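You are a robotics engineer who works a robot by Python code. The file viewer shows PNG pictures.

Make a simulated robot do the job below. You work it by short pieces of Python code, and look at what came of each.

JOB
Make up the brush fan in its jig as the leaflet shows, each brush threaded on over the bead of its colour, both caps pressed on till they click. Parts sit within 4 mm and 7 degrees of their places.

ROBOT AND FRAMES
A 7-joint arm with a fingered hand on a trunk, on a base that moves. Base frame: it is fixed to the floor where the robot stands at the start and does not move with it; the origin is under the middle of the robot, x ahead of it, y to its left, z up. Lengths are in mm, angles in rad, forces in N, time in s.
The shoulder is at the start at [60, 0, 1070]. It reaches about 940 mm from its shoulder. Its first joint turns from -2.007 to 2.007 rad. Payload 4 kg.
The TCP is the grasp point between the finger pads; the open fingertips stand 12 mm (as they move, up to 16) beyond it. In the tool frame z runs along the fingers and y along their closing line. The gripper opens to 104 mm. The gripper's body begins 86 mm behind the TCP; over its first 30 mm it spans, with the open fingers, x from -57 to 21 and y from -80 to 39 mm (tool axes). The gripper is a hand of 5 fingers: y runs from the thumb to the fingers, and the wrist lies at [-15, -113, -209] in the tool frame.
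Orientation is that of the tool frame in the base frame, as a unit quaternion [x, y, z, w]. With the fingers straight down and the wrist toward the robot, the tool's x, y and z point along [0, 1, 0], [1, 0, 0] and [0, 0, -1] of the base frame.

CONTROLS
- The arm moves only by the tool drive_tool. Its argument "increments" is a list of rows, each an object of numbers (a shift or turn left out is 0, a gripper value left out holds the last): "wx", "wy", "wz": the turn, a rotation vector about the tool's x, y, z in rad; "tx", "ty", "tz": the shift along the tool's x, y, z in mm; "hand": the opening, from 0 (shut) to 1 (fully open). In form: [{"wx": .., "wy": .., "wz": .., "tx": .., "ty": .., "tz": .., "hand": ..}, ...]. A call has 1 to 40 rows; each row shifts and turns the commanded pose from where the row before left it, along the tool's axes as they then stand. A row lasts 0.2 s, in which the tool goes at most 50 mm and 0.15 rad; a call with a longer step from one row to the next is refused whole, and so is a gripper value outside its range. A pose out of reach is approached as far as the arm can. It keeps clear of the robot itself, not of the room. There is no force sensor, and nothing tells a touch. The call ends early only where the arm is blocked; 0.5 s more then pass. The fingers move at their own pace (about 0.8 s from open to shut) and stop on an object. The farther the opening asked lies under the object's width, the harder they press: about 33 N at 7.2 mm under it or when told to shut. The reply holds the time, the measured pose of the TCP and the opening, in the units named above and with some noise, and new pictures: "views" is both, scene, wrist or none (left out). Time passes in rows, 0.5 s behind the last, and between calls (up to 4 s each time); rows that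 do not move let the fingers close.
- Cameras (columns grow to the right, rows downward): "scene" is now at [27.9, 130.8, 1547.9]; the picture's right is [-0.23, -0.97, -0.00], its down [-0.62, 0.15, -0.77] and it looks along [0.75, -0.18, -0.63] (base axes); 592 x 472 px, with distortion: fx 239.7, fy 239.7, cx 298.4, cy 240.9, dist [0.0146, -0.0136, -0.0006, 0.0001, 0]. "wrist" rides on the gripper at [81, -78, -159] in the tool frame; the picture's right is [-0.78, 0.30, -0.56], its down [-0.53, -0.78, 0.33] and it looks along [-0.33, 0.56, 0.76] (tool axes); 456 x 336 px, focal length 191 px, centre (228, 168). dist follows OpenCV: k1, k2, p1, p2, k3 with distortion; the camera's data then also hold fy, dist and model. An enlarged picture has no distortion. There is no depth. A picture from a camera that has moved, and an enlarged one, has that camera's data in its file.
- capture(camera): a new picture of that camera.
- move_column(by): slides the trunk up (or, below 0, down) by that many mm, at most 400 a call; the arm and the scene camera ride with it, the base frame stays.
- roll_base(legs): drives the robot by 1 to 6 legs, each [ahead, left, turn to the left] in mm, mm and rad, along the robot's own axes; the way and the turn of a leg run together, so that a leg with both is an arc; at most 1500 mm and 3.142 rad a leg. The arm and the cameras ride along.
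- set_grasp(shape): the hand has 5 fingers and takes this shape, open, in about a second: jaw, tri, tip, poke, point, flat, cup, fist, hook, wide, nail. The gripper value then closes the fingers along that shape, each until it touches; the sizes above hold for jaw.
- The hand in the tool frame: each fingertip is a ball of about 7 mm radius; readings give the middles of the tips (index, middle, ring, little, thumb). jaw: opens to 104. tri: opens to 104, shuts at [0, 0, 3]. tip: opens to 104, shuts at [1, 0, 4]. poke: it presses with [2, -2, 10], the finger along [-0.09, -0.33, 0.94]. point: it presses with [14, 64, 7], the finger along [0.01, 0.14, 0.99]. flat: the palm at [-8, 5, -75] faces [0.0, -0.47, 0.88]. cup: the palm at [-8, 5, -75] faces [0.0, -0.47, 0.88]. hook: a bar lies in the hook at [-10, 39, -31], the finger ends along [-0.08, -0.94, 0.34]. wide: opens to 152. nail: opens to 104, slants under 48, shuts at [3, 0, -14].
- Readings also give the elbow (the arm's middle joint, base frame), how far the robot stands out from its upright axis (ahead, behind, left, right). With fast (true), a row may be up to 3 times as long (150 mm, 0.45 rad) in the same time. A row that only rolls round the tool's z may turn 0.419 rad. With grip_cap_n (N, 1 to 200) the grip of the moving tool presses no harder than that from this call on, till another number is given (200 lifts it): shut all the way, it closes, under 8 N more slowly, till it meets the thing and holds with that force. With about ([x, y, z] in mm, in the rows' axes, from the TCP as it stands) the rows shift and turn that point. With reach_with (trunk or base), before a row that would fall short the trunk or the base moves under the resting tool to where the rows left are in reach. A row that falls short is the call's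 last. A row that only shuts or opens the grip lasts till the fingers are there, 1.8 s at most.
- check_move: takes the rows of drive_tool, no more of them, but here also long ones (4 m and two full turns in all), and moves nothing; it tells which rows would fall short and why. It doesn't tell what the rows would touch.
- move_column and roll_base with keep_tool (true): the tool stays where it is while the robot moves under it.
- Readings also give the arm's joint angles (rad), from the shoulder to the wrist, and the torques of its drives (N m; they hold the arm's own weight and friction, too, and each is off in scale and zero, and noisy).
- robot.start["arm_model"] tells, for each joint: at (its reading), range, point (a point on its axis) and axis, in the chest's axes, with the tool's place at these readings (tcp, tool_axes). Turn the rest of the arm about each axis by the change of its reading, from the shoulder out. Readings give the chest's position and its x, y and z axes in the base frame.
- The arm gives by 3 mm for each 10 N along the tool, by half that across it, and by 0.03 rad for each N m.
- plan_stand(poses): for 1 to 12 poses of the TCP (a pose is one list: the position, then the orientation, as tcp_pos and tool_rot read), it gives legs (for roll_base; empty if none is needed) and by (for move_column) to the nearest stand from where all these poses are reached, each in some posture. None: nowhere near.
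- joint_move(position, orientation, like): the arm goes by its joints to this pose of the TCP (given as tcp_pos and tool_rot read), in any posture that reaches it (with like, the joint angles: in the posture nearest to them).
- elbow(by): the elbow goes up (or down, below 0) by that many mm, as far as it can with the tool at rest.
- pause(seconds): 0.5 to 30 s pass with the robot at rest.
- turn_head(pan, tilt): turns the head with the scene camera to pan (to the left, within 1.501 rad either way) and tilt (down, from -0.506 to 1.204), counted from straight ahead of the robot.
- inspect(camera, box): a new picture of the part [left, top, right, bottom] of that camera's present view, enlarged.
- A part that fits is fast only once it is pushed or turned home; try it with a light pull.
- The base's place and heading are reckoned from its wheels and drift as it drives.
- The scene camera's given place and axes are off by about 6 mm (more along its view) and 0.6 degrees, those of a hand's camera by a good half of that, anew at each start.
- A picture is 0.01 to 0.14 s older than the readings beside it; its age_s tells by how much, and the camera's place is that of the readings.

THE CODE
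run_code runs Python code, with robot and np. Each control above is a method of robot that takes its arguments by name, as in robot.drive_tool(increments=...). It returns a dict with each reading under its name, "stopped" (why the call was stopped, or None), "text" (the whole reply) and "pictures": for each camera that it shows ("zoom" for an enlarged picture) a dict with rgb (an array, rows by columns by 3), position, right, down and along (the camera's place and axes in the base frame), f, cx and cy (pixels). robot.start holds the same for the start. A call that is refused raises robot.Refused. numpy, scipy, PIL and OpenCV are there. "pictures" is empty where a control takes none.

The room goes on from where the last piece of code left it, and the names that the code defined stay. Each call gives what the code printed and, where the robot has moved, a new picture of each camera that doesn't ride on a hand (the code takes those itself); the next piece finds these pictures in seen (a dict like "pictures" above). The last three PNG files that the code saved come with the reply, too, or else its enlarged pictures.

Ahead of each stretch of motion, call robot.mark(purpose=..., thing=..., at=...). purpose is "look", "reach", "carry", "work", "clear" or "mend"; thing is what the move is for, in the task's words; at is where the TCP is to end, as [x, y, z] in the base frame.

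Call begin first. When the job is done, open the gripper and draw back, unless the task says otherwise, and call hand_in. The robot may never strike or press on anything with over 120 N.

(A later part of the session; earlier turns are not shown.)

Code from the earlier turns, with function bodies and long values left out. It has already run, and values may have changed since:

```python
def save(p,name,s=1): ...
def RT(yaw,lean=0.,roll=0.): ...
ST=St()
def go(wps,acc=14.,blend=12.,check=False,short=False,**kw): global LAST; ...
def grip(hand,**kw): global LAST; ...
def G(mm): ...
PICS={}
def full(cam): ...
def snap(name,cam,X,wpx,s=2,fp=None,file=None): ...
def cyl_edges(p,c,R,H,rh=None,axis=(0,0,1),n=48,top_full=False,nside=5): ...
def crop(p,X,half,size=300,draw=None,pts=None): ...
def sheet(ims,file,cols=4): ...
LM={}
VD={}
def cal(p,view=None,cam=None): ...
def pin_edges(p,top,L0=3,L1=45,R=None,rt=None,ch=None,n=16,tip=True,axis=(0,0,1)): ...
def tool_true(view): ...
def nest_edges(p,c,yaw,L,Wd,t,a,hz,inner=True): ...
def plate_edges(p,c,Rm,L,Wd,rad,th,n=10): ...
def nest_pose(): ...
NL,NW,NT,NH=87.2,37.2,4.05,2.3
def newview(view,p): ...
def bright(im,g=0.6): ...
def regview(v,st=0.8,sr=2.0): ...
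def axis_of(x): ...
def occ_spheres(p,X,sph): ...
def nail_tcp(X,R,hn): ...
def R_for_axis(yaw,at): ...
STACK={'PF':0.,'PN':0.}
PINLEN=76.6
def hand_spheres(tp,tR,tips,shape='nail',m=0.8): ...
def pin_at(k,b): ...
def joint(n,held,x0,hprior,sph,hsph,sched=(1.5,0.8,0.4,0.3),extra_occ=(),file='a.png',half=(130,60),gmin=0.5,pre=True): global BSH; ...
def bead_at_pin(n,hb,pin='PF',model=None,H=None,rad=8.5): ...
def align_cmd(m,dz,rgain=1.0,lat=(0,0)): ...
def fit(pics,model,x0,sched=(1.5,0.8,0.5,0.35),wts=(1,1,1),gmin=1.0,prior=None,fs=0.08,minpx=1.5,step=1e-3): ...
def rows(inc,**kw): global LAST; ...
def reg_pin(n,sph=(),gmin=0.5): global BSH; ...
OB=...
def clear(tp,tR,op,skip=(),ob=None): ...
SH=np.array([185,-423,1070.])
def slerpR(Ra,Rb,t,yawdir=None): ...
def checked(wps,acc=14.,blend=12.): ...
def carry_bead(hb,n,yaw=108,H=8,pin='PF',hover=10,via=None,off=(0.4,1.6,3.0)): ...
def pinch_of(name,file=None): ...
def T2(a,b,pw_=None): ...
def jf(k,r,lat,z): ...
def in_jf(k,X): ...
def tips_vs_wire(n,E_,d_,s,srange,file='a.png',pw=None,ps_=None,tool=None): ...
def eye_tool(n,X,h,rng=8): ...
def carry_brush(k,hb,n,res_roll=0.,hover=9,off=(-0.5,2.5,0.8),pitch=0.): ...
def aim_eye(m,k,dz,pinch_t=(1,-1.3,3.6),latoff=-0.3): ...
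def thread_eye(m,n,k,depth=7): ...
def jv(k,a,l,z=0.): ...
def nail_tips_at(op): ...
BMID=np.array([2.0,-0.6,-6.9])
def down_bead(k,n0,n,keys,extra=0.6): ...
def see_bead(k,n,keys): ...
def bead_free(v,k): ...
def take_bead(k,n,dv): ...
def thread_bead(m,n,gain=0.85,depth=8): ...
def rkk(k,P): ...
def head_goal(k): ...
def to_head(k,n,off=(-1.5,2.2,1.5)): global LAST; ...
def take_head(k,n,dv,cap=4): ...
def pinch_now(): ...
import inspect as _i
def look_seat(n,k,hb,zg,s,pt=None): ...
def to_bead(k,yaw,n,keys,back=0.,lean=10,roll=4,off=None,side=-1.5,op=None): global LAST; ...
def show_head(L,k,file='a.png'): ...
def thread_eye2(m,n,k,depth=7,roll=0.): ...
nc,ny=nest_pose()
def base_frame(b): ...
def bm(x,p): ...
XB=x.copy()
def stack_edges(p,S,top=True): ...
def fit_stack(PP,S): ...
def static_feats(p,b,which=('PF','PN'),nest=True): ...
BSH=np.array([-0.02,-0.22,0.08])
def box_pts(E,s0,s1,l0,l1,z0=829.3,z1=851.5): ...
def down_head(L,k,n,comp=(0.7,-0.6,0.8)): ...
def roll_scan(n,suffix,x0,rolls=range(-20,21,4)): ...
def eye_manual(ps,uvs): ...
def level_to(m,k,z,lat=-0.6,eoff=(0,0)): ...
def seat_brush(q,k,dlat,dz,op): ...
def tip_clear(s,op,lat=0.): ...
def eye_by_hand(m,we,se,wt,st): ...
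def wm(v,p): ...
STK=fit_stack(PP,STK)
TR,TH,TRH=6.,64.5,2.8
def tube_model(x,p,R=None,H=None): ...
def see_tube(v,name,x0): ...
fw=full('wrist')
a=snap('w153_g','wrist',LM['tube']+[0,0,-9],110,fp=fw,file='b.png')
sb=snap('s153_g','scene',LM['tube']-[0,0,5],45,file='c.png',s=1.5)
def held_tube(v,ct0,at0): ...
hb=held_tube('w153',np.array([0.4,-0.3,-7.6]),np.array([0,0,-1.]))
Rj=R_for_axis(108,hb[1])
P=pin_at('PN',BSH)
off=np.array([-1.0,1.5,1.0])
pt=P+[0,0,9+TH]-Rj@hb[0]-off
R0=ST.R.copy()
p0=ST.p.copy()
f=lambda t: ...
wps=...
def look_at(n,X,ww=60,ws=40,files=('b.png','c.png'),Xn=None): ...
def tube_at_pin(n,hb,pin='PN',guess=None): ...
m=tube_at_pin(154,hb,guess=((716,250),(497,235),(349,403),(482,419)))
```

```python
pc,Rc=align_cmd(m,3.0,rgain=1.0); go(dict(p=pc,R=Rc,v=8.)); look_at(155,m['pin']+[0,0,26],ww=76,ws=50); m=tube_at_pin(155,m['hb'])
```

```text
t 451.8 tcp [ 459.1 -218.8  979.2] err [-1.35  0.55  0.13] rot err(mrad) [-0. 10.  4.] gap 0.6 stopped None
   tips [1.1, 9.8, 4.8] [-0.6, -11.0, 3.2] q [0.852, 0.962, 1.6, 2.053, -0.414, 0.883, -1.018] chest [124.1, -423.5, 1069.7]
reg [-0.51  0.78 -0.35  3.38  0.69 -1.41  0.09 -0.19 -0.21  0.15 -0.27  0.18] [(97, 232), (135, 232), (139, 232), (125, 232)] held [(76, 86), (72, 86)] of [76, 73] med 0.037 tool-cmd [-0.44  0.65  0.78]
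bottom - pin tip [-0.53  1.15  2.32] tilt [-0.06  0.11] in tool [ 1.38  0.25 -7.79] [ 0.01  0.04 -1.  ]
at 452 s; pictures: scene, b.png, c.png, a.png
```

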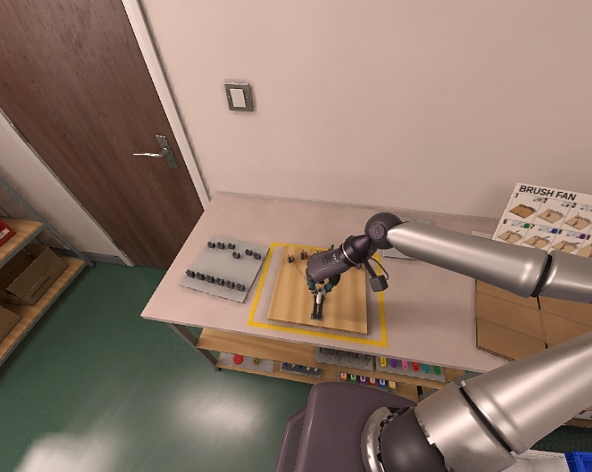

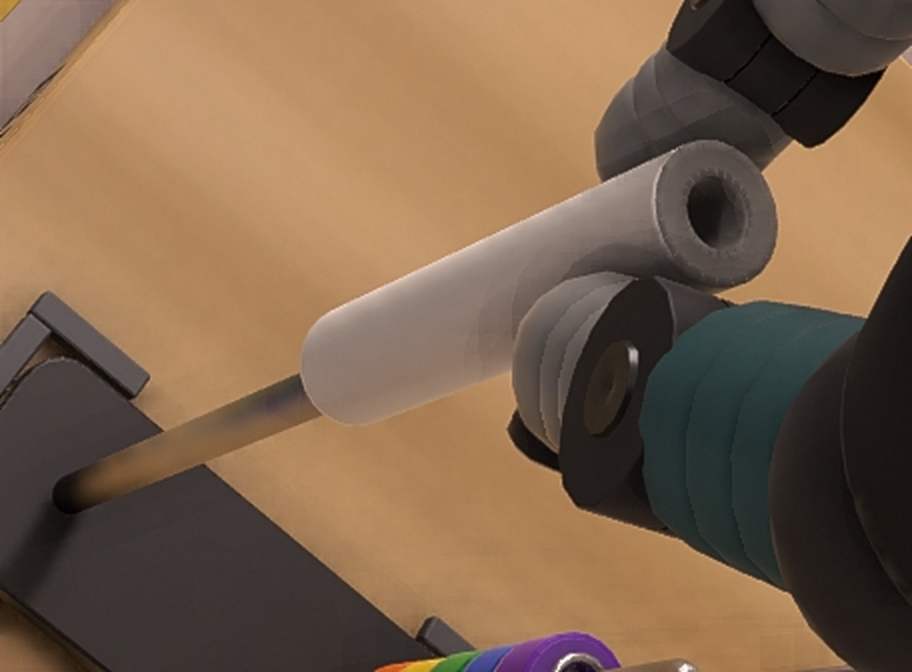

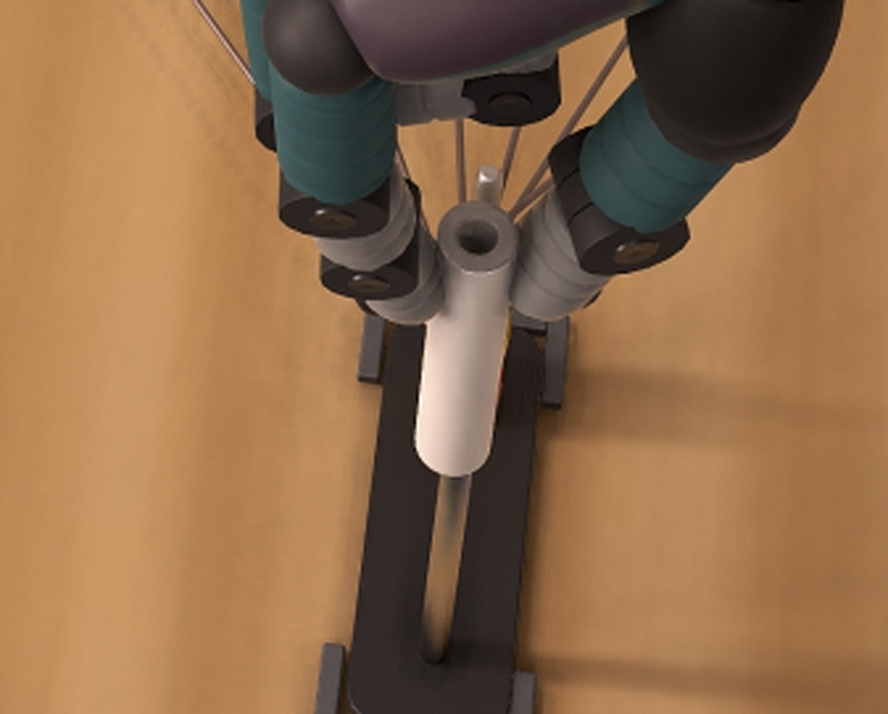

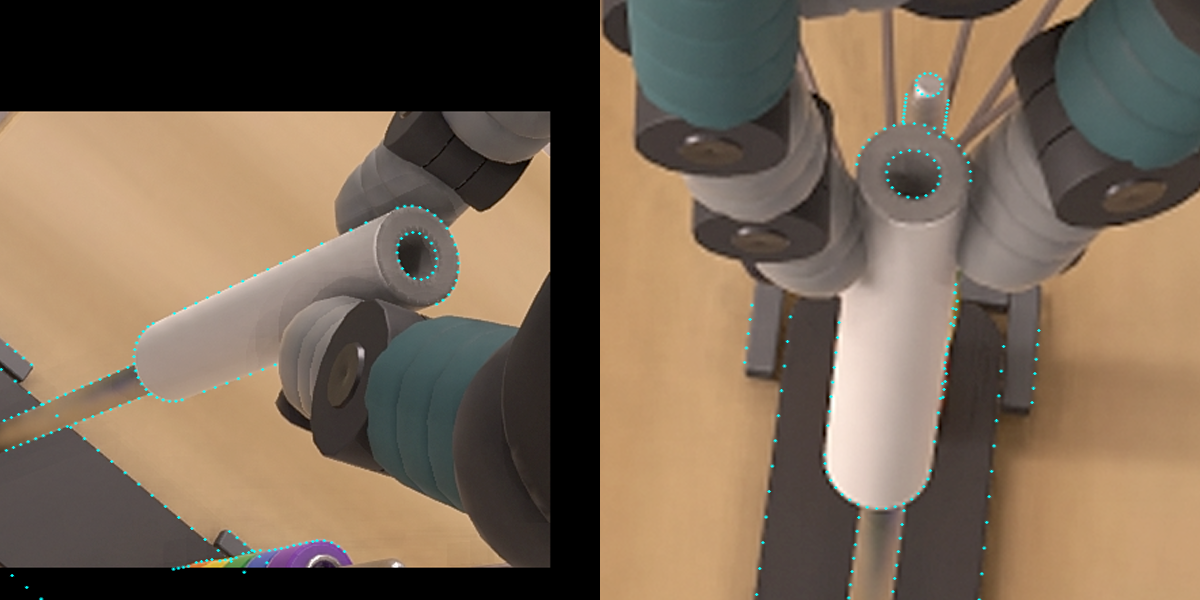

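```python
d=m['pin']-m['bot']
go([dict(p=ST.p+[d[0]*0.9,d[1]*0.9,d[2]+1.5],v=2.),dict(p=ST.p+[d[0]*0.9,d[1]*0.9,d[2]-10],v=3.)],blend=0.3)
look_at(156,m['pin']+[0,0,16],ww=76,ws=50); m=tube_at_pin(156,m['hb'])
```

```text
t 453.2 tcp [ 460.6 -219.5  967. ] err [-0.33  0.89  0.25] rot err(mrad) [-0. 10.  4.] gap 0.6 stopped None
   tips [1.1, 9.8, 4.8] [-0.6, -11.0, 3.2] q [0.843, 0.977, 1.567, 2.066, -0.433, 0.859, -1.028] chest [124.1, -423.5, 1069.7]
reg [ 0.31 -0.17  0.63  2.75  1.13 -0.97  0.06 -0.17 -0.02  0.29 -0.26  0.18] [(74, 232), (111, 232), (114, 232), (107, 232)] held [(76, 86), (72, 86)] of [76, 73] med 0.055 tool-cmd [-0.35  0.41 -0.08]
bottom - pin tip [ -0.22  -0.31 -10.69] tilt [-0.01  0.12] in tool [ 1.49  0.12 -7.95] [ 0.01  0.04 -1.  ]
at 453 s; pictures: scene, b.png, c.png, a.png
```

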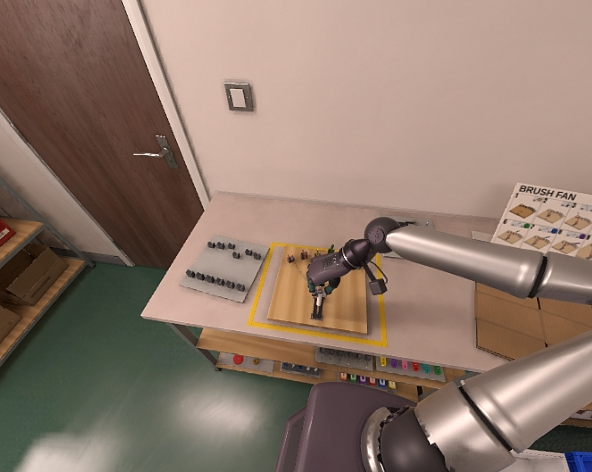

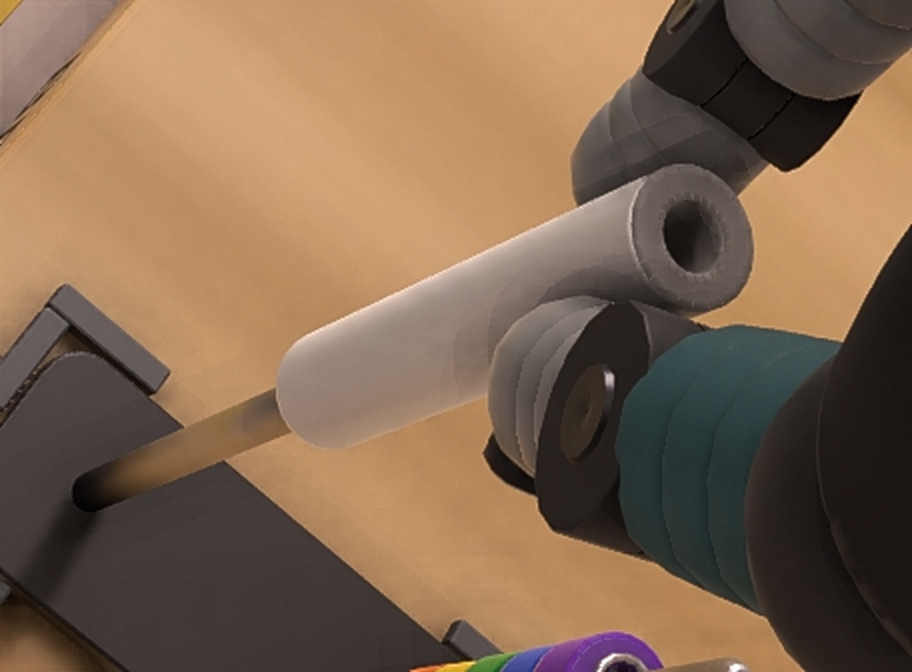

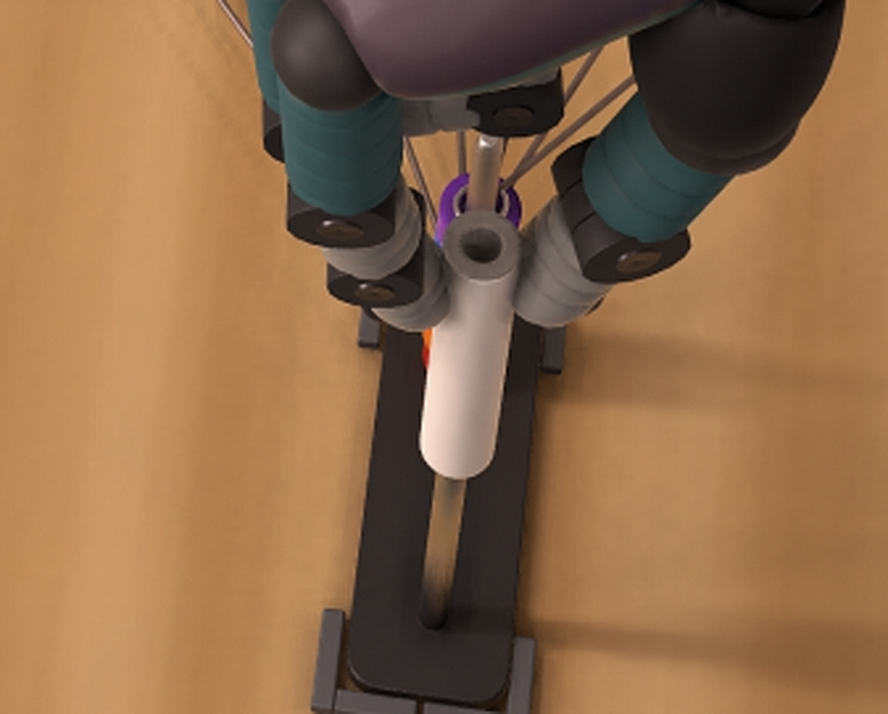

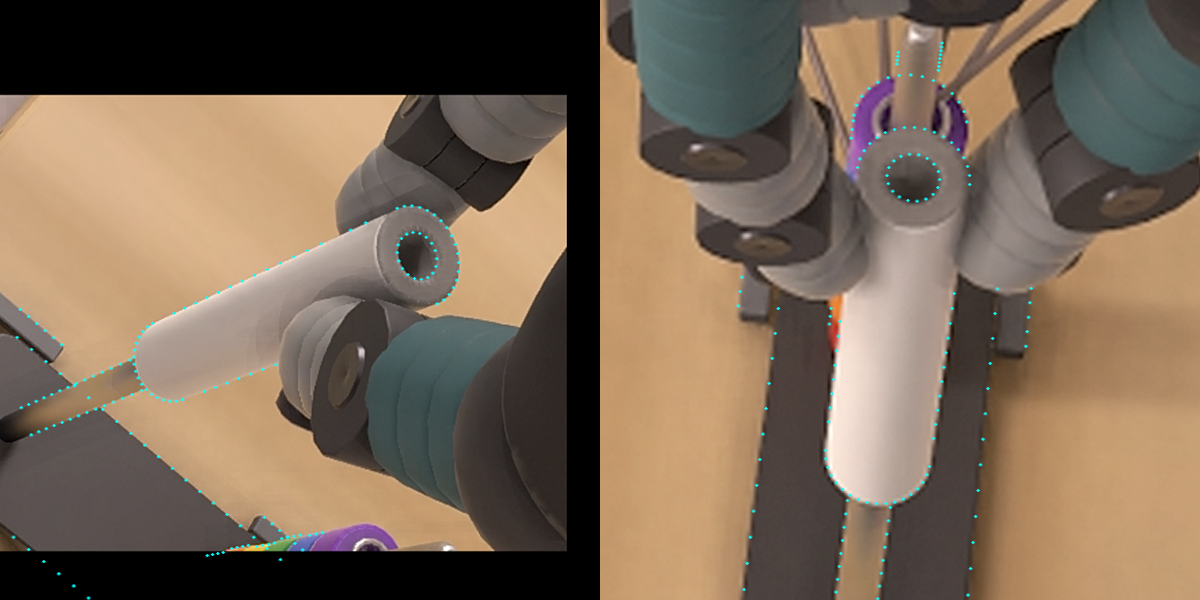

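```python
dz=844.2+5-m['bot'][2]
go([dict(p=ST.p+[0.4,-0.4,dz+7],v=11.),dict(p=ST.p+[0.5,-0.5,dz],v=5.)],blend=2,acc=6)
look_at(157,m['pin']+[0,0,-30],ww=100,ws=56)
```

```text
t 455.3 tcp [ 459.  -218.3  905.9] err [-2.43  2.59  0.09] rot err(mrad) [-0. 10.  4.] gap 0.6 stopped None
   tips [1.1, 9.8, 4.8] [-0.6, -11.0, 3.2] q [0.77, 1.042, 1.401, 2.107, -0.525, 0.724, -1.059] chest [124.2, -423.5, 1069.7]
at 455 s; pictures: scene, b.png, c.png
```

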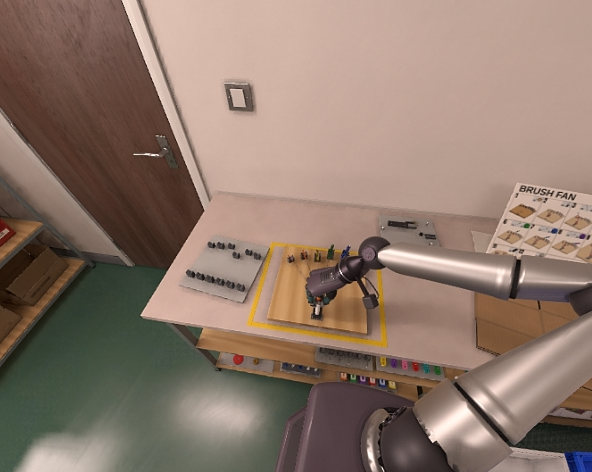

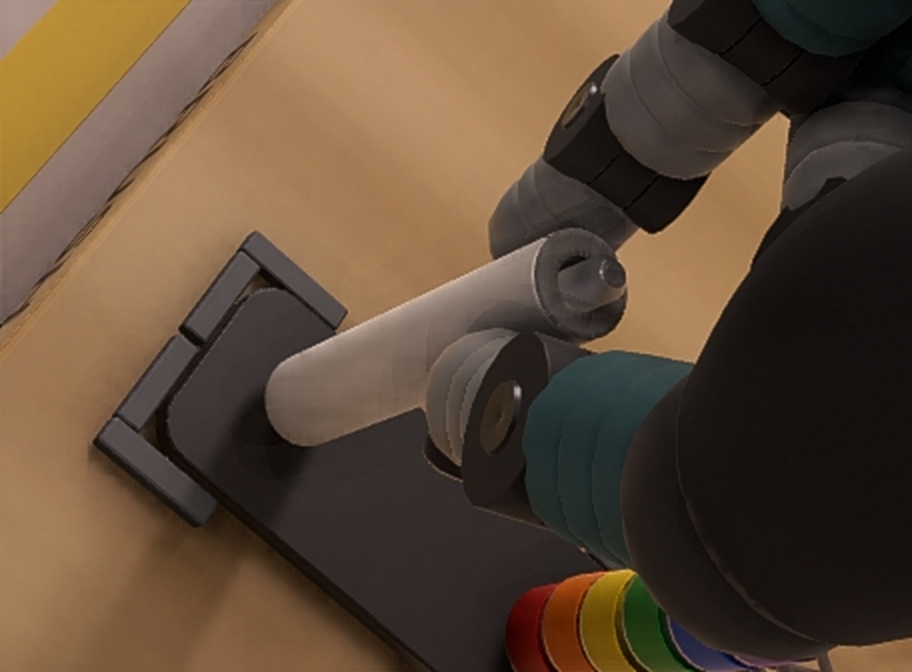

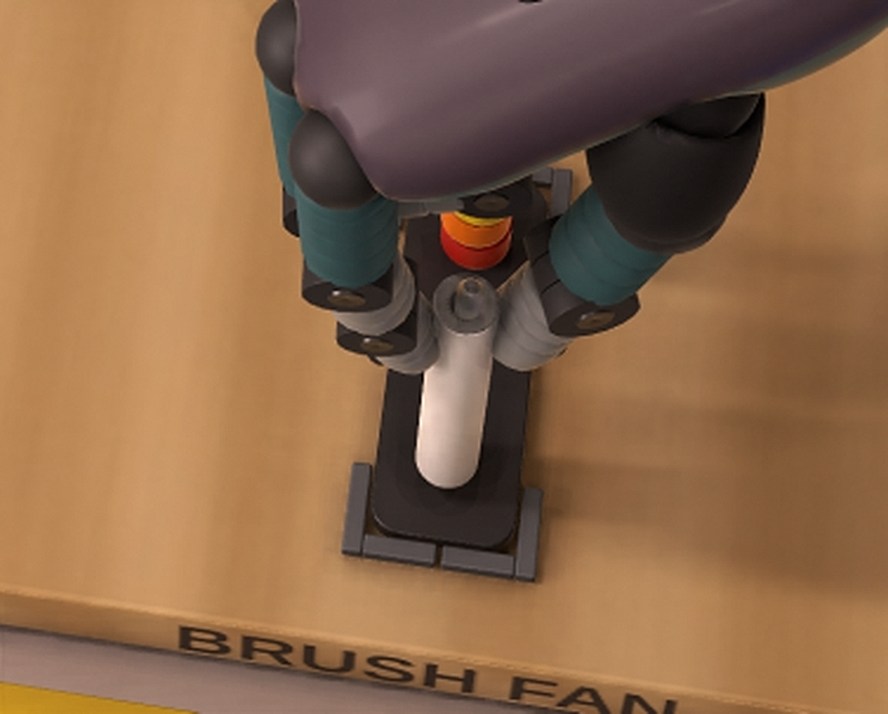

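```python
robot.mark(purpose='clear',thing='white tube',at=[round(float(v),1) for v in ST.p]); grip(G(24))
look_at(158,m['pin']+[0,0,-30],ww=100,ws=56,files=('b.png',None)); STACK['PN']=64.4
OB['peg']=np.array([[960.2,-575.3,z] for z in np.arange(830,880,2.)])
regview('w151'); 
q=cal(PICS['w151_black'],'w151'); sheet([bright(crop(q,LM['black']+[0,-15,0],170,700,draw=np.vstack([OB['rails3'],OB['rail2']])),0.7)],'a.png',1)
for yaw in range(-40,50,5):
    Ro=RT(yaw,10,4); g=nail_tcp(LM['black'],Ro,3); w=g+Ro@[-15,-113,-209]
    print(yaw,clear(g,Ro,22,skip=('black',)),clear(g,Ro,19,skip=('black',)),round(np.linalg.norm(w-SH)))
```

```text
t 456.8 tcp [ 459.1 -218.2  905.6] err [-2.33  2.69 -0.21] rot err(mrad) [-0. 10.  4.] gap 23.6 stopped None
   tips [-0.2, 18.8, 3.6] [0.0, -20.8, 2.9] q [0.77, 1.042, 1.4, 2.107, -0.527, 0.724, -1.061] chest [124.2, -423.5, 1069.7]
reg w151 [ 0.62 -0.69  0.18 -0.38 -0.24  0.34] rms 0.02 1
-40 ('rails3', np.float64(1.8), np.float64(2.0)) ('rails3', np.float64(0.8), np.float64(2.2)) 615
-35 ('rails3', np.float64(3.0), np.float64(2.0)) ('rails3', np.float64(1.9), np.float64(2.2)) 615
-30 ('rails3', np.float64(4.0), np.float64(2.0)) ('rails3', np.float64(2.9), np.float64(2.2)) 616
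-25 ('peg', np.float64(3.4), np.float64(2.0)) ('rails3', np.float64(3.8), np.float64(2.2)) 618
-20 ('peg', np.float64(2.0), np.float64(2.0)) ('peg', np.float64(3.5), np.float64(2.2)) 622
-15 ('peg', np.float64(2.7), np.float64(2.0)) ('peg', np.float64(4.1), np.float64(2.2)) 626
-10 ('peg', np.float64(5.2), np.float64(2.0)) ('rails3', np.float64(6.2), np.float64(2.2)) 631
-5 ('rails3', np.float64(5.4), np.float64(2.0)) ('rails3', np.float64(4.9), np.float64(2.2)) 636
0 ('rails3', np.float64(4.0), np.float64(2.0)) ('rails3', np.float64(3.7), np.float64(2.2)) 643
5 ('rails3', np.float64(2.7), np.float64(2.0)) ('rails3', np.float64(2.5), np.float64(2.2)) 650
10 ('rails3', np.float64(1.5), np.float64(2.0)) ('rails3', np.float64(1.4), np.float64(2.2)) 658
15 ('rails3', np.float64(0.3), np.float64(2.0)) ('rails3', np.float64(0.3), np.float64(2.2)) 666
20 ('rail2', np.float64(-2.1), np.float64(2.0)) ('rail2', np.float64(-1.8), np.float64(2.2)) 675
25 ('rail2', np.float64(-4.0), np.float64(2.0)) ('rail2', np.float64(-3.6), np.float64(2.2)) 684
30 ('rail2', np.float64(-4.5), np.float64(2.0)) ('rail2', np.float64(-4.5), np.float64(2.2)) 694
35 ('rail2', np.float64(-4.6), np.float64(2.0)) ('rail2', np.float64(-4.4), np.float64(2.2)) 703
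40 ('rail2', np.float64(-4.5), np.float64(2.0)) ('rail2', np.float64(-4.4), np.float64(2.2)) 713
45 ('rail2', np.float64(-4.5), np.float64(2.0)) ('rail2', np.float64(-4.5), np.float64(2.2)) 723
at 457 s; pictures: scene, b.png, a.png
```

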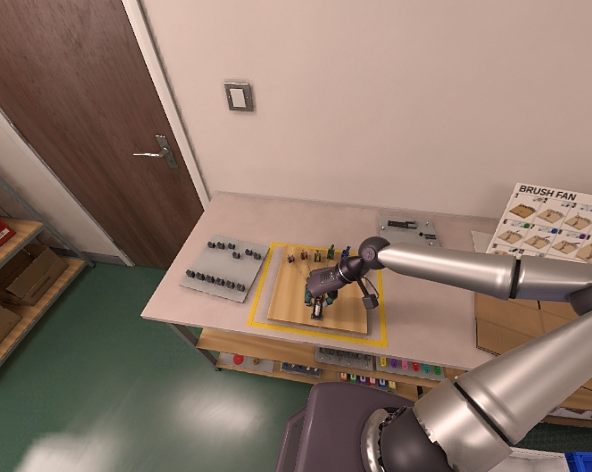

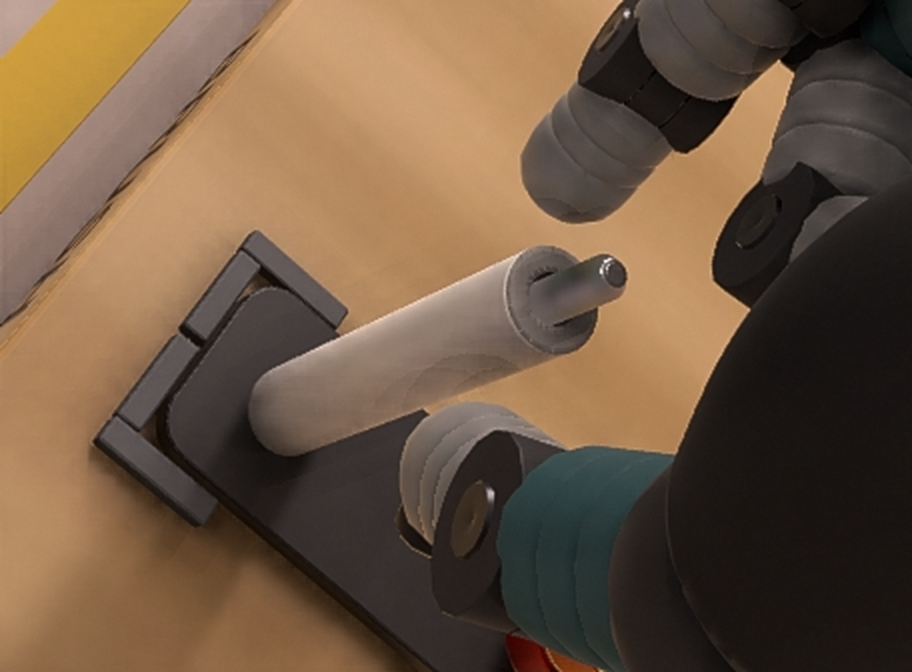

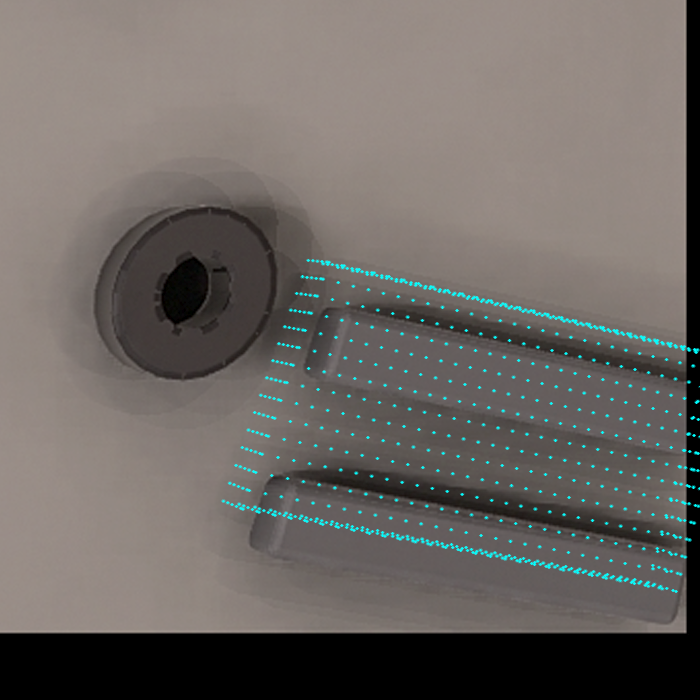

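```python
src=_i.getsource(to_bead).replace("side=-1.5,op=None","side=-1.5,op=None,rise=28").replace("R0[:,2]*28","R0[:,2]*rise"); exec(src)
keys=['black']
to_bead('black',-3,159,keys,off=(0.8,4.6,-3.2),side=0.0,rise=35)
snap('w159_g','wrist',LM['black'],90,file='c.png');
```

```text
23 rows: every row is in reach
t 462.3 tcp [ 900.7 -550.8  869.1] err [ 2.19  4.95 -4.71] rot err(mrad) [ 4. 12. 13.] gap 23.6 stopped None
   tips [-0.2, 18.8, 3.6] [0.0, -20.8, 2.9] q [0.536, 1.22, 0.667, 0.822, -0.433, 0.696, -0.068] chest [125.2, -424.0, 1069.4]
wrist offsets [[-0.65, -0.25, -0.0]]
reg w159 [ 0.61  0.27  0.1   0.07 -0.15 -0.  ] rms 0.02 1
tool-cmd [ 2.27  5.99 -4.26] [0.07 0.58 0.64]
at 464 s; pictures: scene, a.png, b.png, c.png
```

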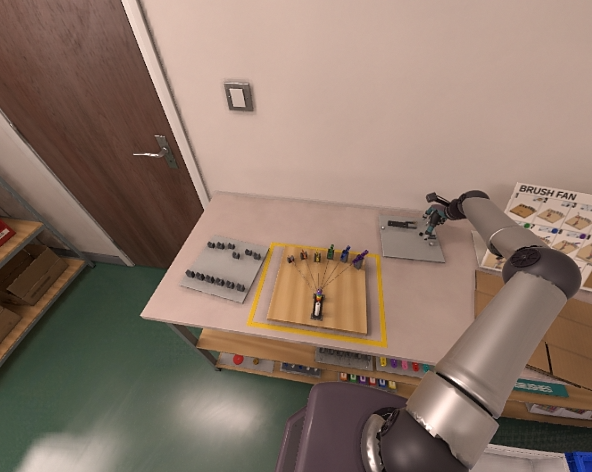

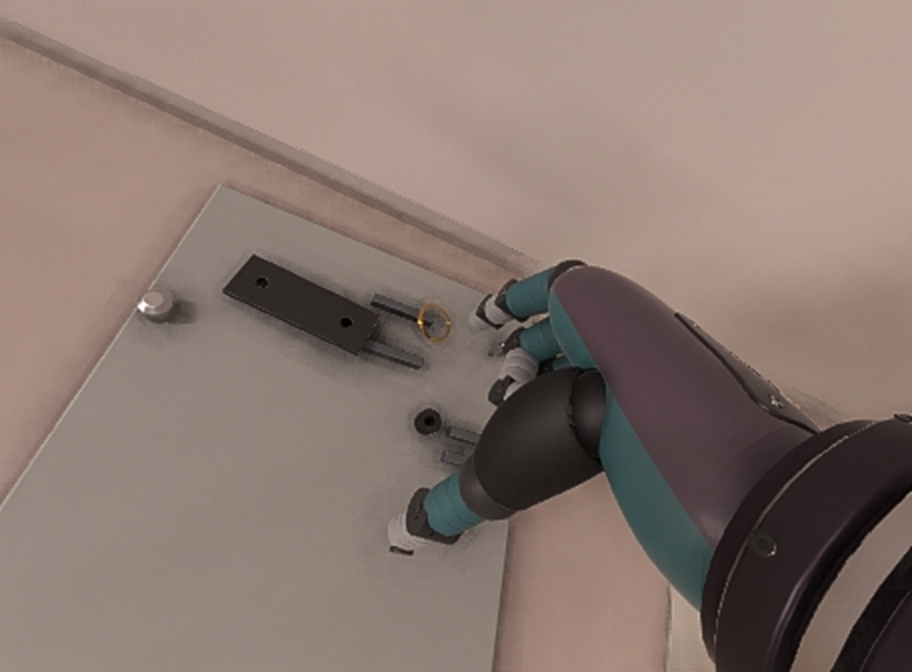

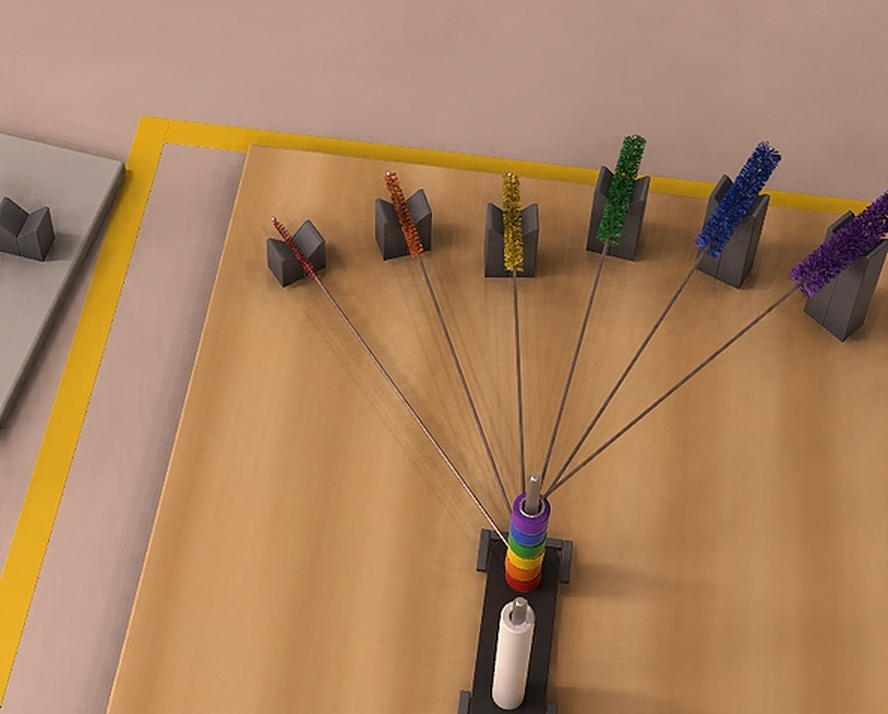

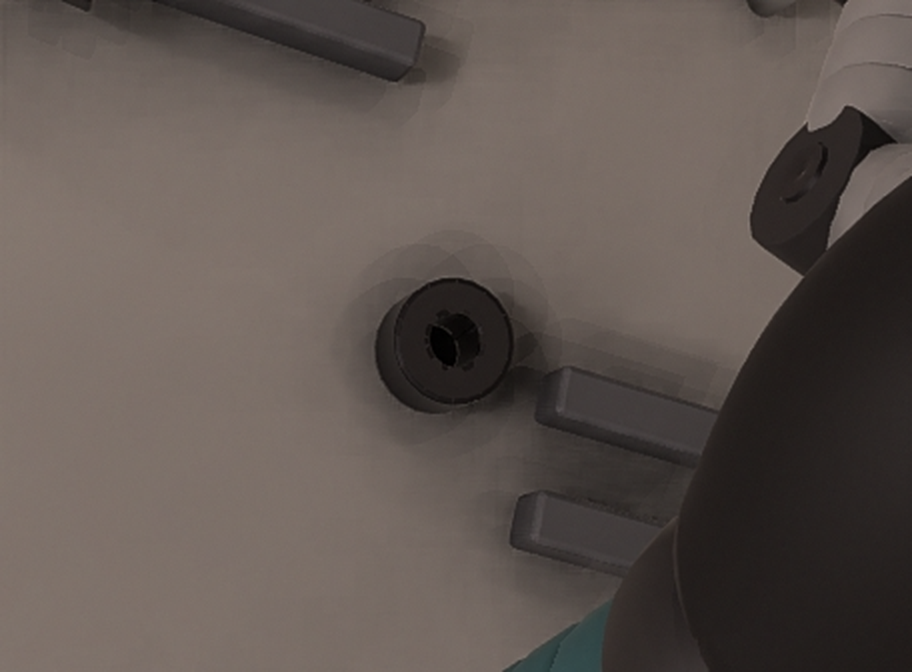

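```python
for nm,X,wp in (('ring',[959.5,-531.4,834.5],76),('plate',[931,-458,836],110),('cap1',[897,-402.6,836],76)): snap('w159_'+nm,'wrist',X,wp)
dv=down_bead('black',159,160,keys); print(bead_free('w160','black')-BMID)
for nm,X,wp in (('ring',[959.5,-531.4,834.5],76),('plate',[931,-458,836],120),('cap1',[897,-402.6,836],76)): snap('w160_'+nm,'wrist',X,wp)
save(PICS['w160_ring'],'a.png',2)
```

```text
t 468.0 tcp [ 897.8 -548.7  826.2] err [ 1.03  7.83 -4.78] rot err(mrad) [ 4. 12. 13.] gap 22.9 stopped None
   tips [3.3, 16.3, -12.2] [1.8, -21.0, -14.5] q [0.536, 1.281, 0.649, 0.834, -0.436, 0.627, -0.082] chest [125.3, -424.0, 1069.4]
wrist offsets [[0.52, -0.44, -0.18]]
reg w160 [-0.36  0.3  -0.24  0.03 -0.03 -0.08] rms 0.01 1
tool-cmd [ 1.86  6.07 -4.74] bead mid in tool [ 1.91 -0.16 -6.84] to go (tool) [-0.09  0.44  0.06] nail height 3.6 [3.3, 16.3, -12.2] [1.8, -21.0, -14.5]
w160 black z 835.16 71 mid in tool [ 1.    0.86 -4.91]
[-1.    1.46  1.99]
at 468 s; pictures: scene, b.png, a.png
```

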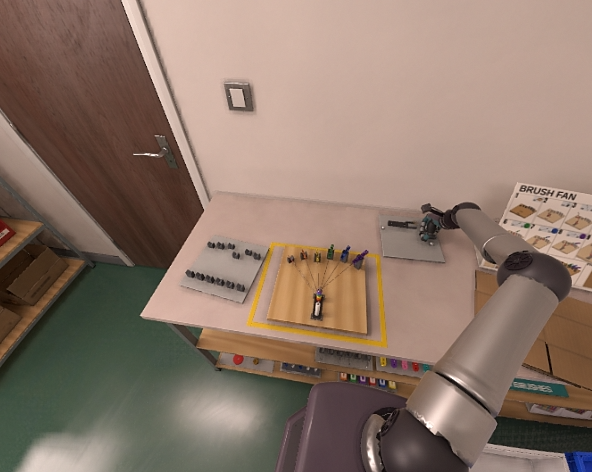

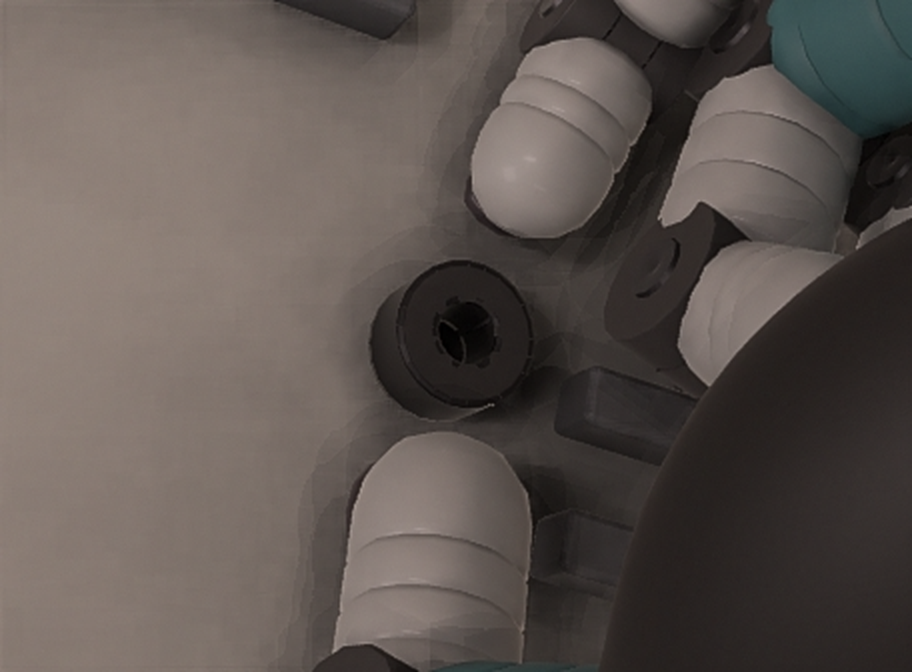

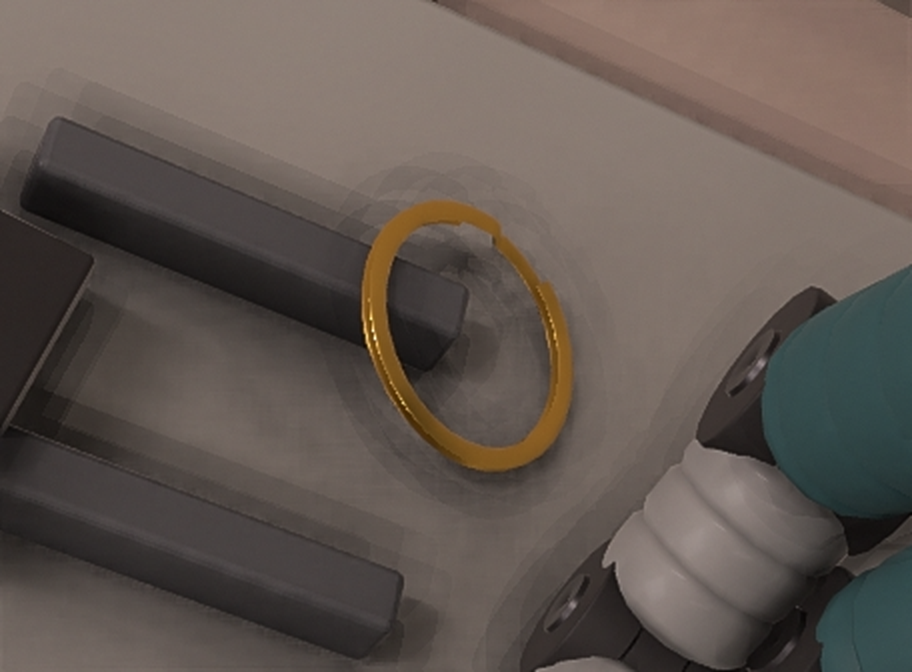

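```python
hb=take_bead('black',161,np.array([-0.3,0.8,0.7]))
```

```text
t 469.7 tcp [ 897.7 -550.5  826.7] err [ 0.19  6.23 -3.48] rot err(mrad) [ 4. 12. 13.] gap 8.1 stopped None
   tips [4.1, 9.8, -13.6] [2.7, -14.7, -14.5] q [0.536, 1.283, 0.651, 0.831, -0.435, 0.628, -0.084] chest [125.1, -424.0, 1069.4]
[[4.1, 9.8, -13.6], [-8.4, -4.2, -53.6], [-24.7, -6.8, -61.3], [-36.3, -8.5, -67.2], [2.7, -14.7, -14.5]]
t 470.7 tcp [ 897.2 -550.4  837.1] err [-0.31  6.33 -3.08] rot err(mrad) [ 4. 12. 13.] gap 7.9 stopped None
   tips [3.7, 9.8, -12.7] [3.6, -12.8, -15.2] q [0.538, 1.264, 0.651, 0.838, -0.431, 0.641, -0.08] chest [125.3, -424.0, 1069.4]
w161 top (tool) [ 2.9  -1.07 -9.48] axis (tool) [ 0.21 -0.1  -0.97] tilt deg (world) [-1.05  2.29] 57 65 tips [  3.61  10.24 -14.  ] [  2.08 -12.47 -14.6 ]
guess [ 2.7  -0.88 -9.1 ] [ 0.23 -0.05 -0.97]
at 471 s; pictures: scene, b.png, a.png
```

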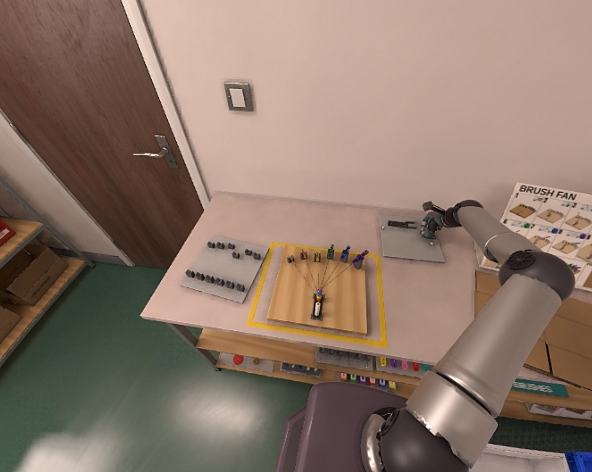

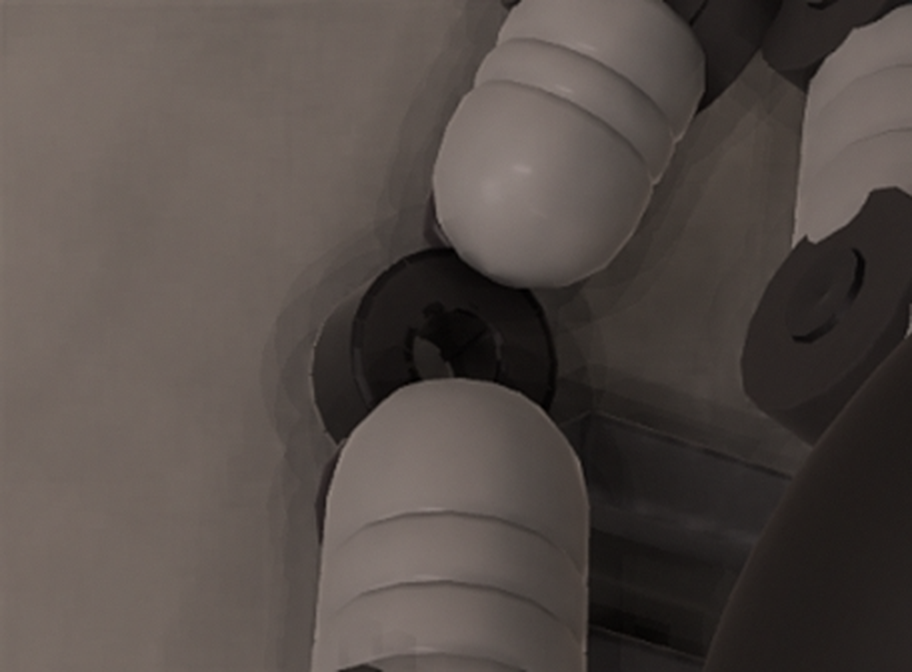

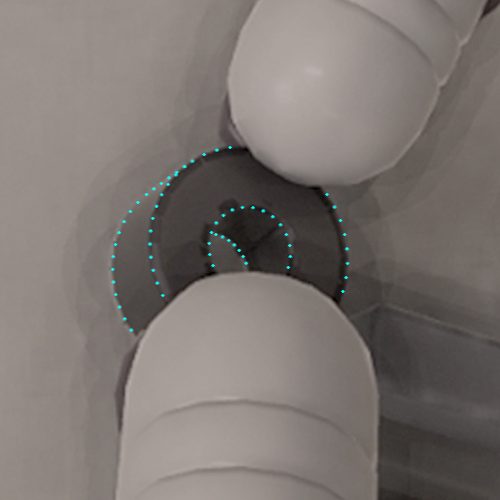

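```python
del OB['black']; a0=np.array([0.22,-0.11,-0.97]); hb=(np.array([3.3,-1.5,-10.3]),a0/np.linalg.norm(a0))
if carry_bead(hb,162,yaw=103,hover=5,off=(-1.0,1.5,0.5)): m=bead_at_pin(162,hb)
```

```text
19 rows: every row is in reach
t 475.7 tcp [ 510.4 -213.6  922.1] err [-0.53  2.33 -0.35] rot err(mrad) [ 7. 13.  8.] gap 7.8 stopped None
   tips [3.7, 9.8, -12.7] [3.6, -12.8, -15.2] q [0.56, 1.004, 1.292, 1.801, -0.433, 1.004, -0.929] chest [124.4, -423.2, 1069.0]
reg [ 1.4   0.95  0.1   2.09  6.77 -2.73  0.37  0.02 -0.39  0.26  0.14 -0.29] [(57, 178), (96, 178), (92, 178), (140, 178)] held [(58, 142), (72, 142)] of [62, 79] med 0.052 tool-cmd [-0.84  0.64  1.12]
bottom - pin tip [ 0.2  -0.97  5.6 ] tilt [-0.68  0.81] in tool [  3.35  -1.45 -10.16] [ 0.23 -0.09 -0.97]
at 476 s; pictures: scene, b.png, c.png, a.png
```

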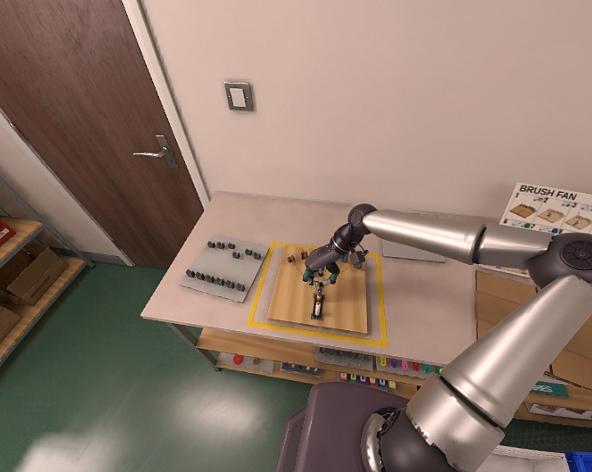

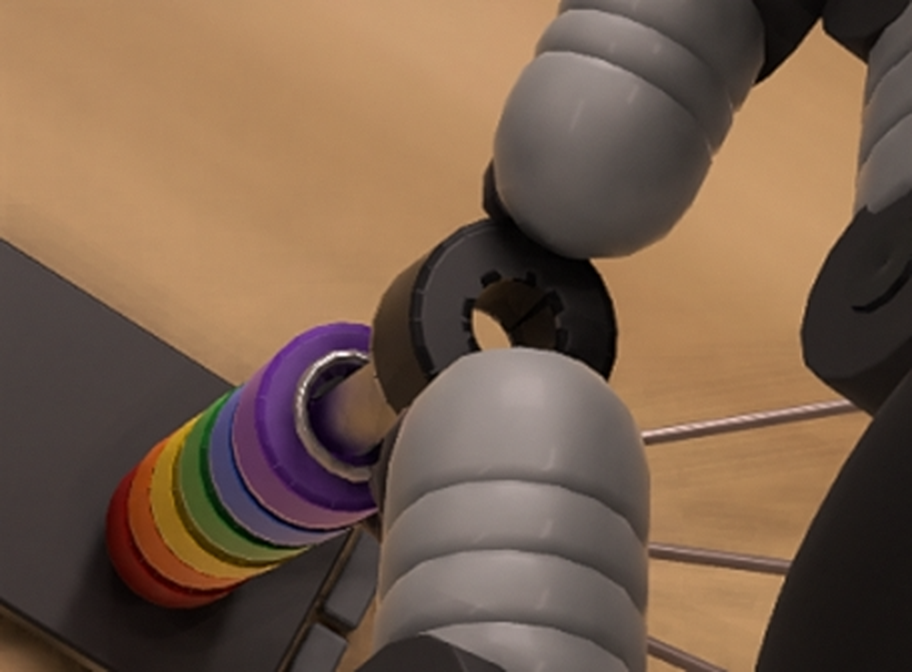

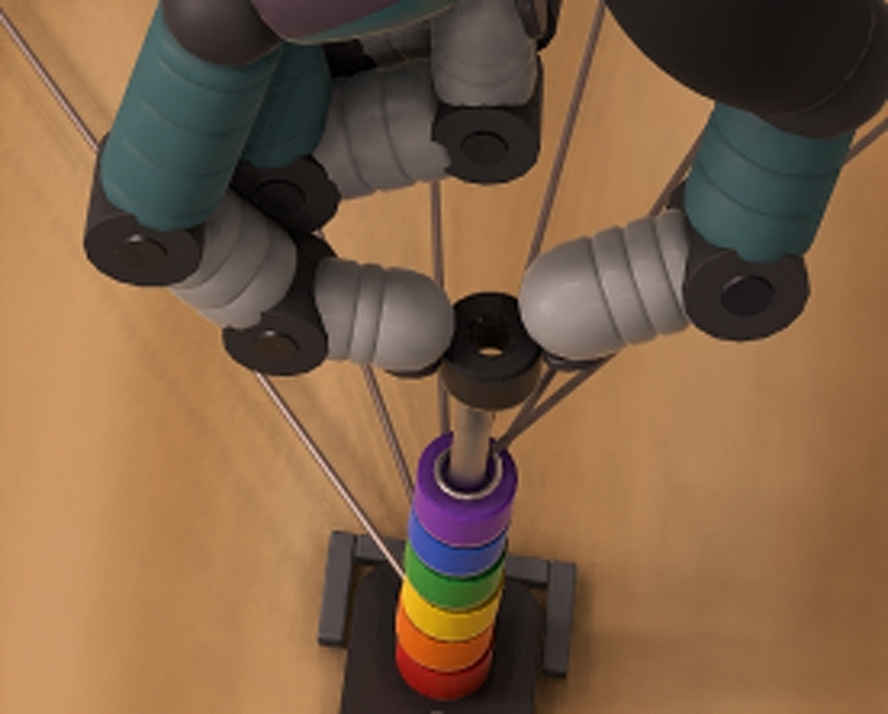

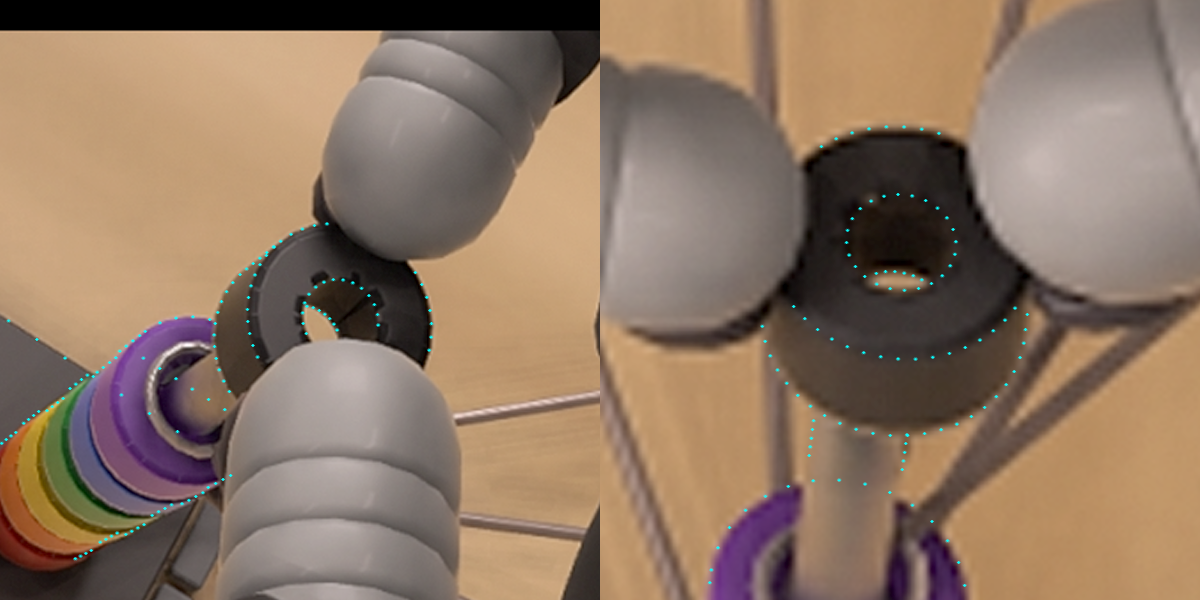

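```python
TUBE=np.r_[pin_at('PN',BSH)[:2],908.6]; USE=dict(tube=True,pins=('PF','PN'))
def tube_edges(p,c):
    X,T,L=cyl_edges(p,np.array(c),TR,TH,None,n=28,nside=12); return X,T
def static_feats(p,b,which=None,nest=True):
    nc,ny=nest_pose(); Xs=[];Ts=[]
    if nest:
        X,T=nest_edges(p,nc,ny,NL,NW,NT,18,NH,inner=False); Xs.append(X);Ts.append(T)
        c,Rm=base_frame(b); X,T=plate_edges(p,c+Rm@[XB[0],XB[1],0],Rm,XB[2],XB[3],5.,XB[4],n=10); Xs.append(X[20:]);Ts.append(T[20:])
        X,T=stack_edges(p,STK); Xs.append(X);Ts.append(T)
        if USE['tube']: X,T=tube_edges(p,TUBE); Xs.append(X);Ts.append(T)
    for k in (USE['pins'] if which is None else which):
        top=pin_at(k,b); L1=max(PINLEN-STACK[k]-4,5.5)
        X,T=pin_edges(p,top,L0=3,L1=L1,n=8); Xs.append(X);Ts.append(T)
    return np.vstack(Xs),np.vstack(Ts)
BSH=np.array([0.2,-0.2,0.1]); USE['tube']=False
snap('s162_p','scene',pin_at('PN',BSH),40)
ps,tp,tR,fix=reg_pin(162,sph=[(m['top']-[0,0,4],9)])
x,inf=fit([ps[2],ps[3]],lambda x,p:tube_edges(p,x),TUBE,sched=(1.5,0.7,0.4),prior=lambda x:(x[2]-908.6)*0.1); print(x-pin_at('PN',BSH),inf['per']); TUBE=x; USE['tube']=True
m=bead_at_pin(162,hb)
sheet([bright(crop(p,nc+[0,0,35],230,700,draw=static_feats(p,BSH)[0]),0.8) for p in ps[2:]],'b.png',2)
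```

```text
reg [ 1.36  0.78  0.13  3.65  6.73 -3.46  0.37  0.03 -0.31 -0.14  0.07 -0.08] [(54, 208), (97, 208), (114, 208), (155, 208)] tool-cmd [-0.8   0.82  1.1 ]
[  0.21   0.26 -12.29] [(50, 52), (50, 52)]
reg [ 1.19  0.77  0.17  4.14  2.72 -2.79  0.42  0.03 -0.32 -0.02  0.09 -0.1 ] [(56, 260), (102, 260), (158, 260), (211, 260)] held [(54, 142), (72, 142)] of [60, 79] med 0.077 tool-cmd [-0.62  0.83  1.06]
bottom - pin tip [ 0.72 -0.87  5.06] tilt [-0.19  1.81] in tool [ 3.18 -1.25 -9.73] [ 0.22 -0.07 -0.97]
at 476 s; pictures: a.png, b.png
```

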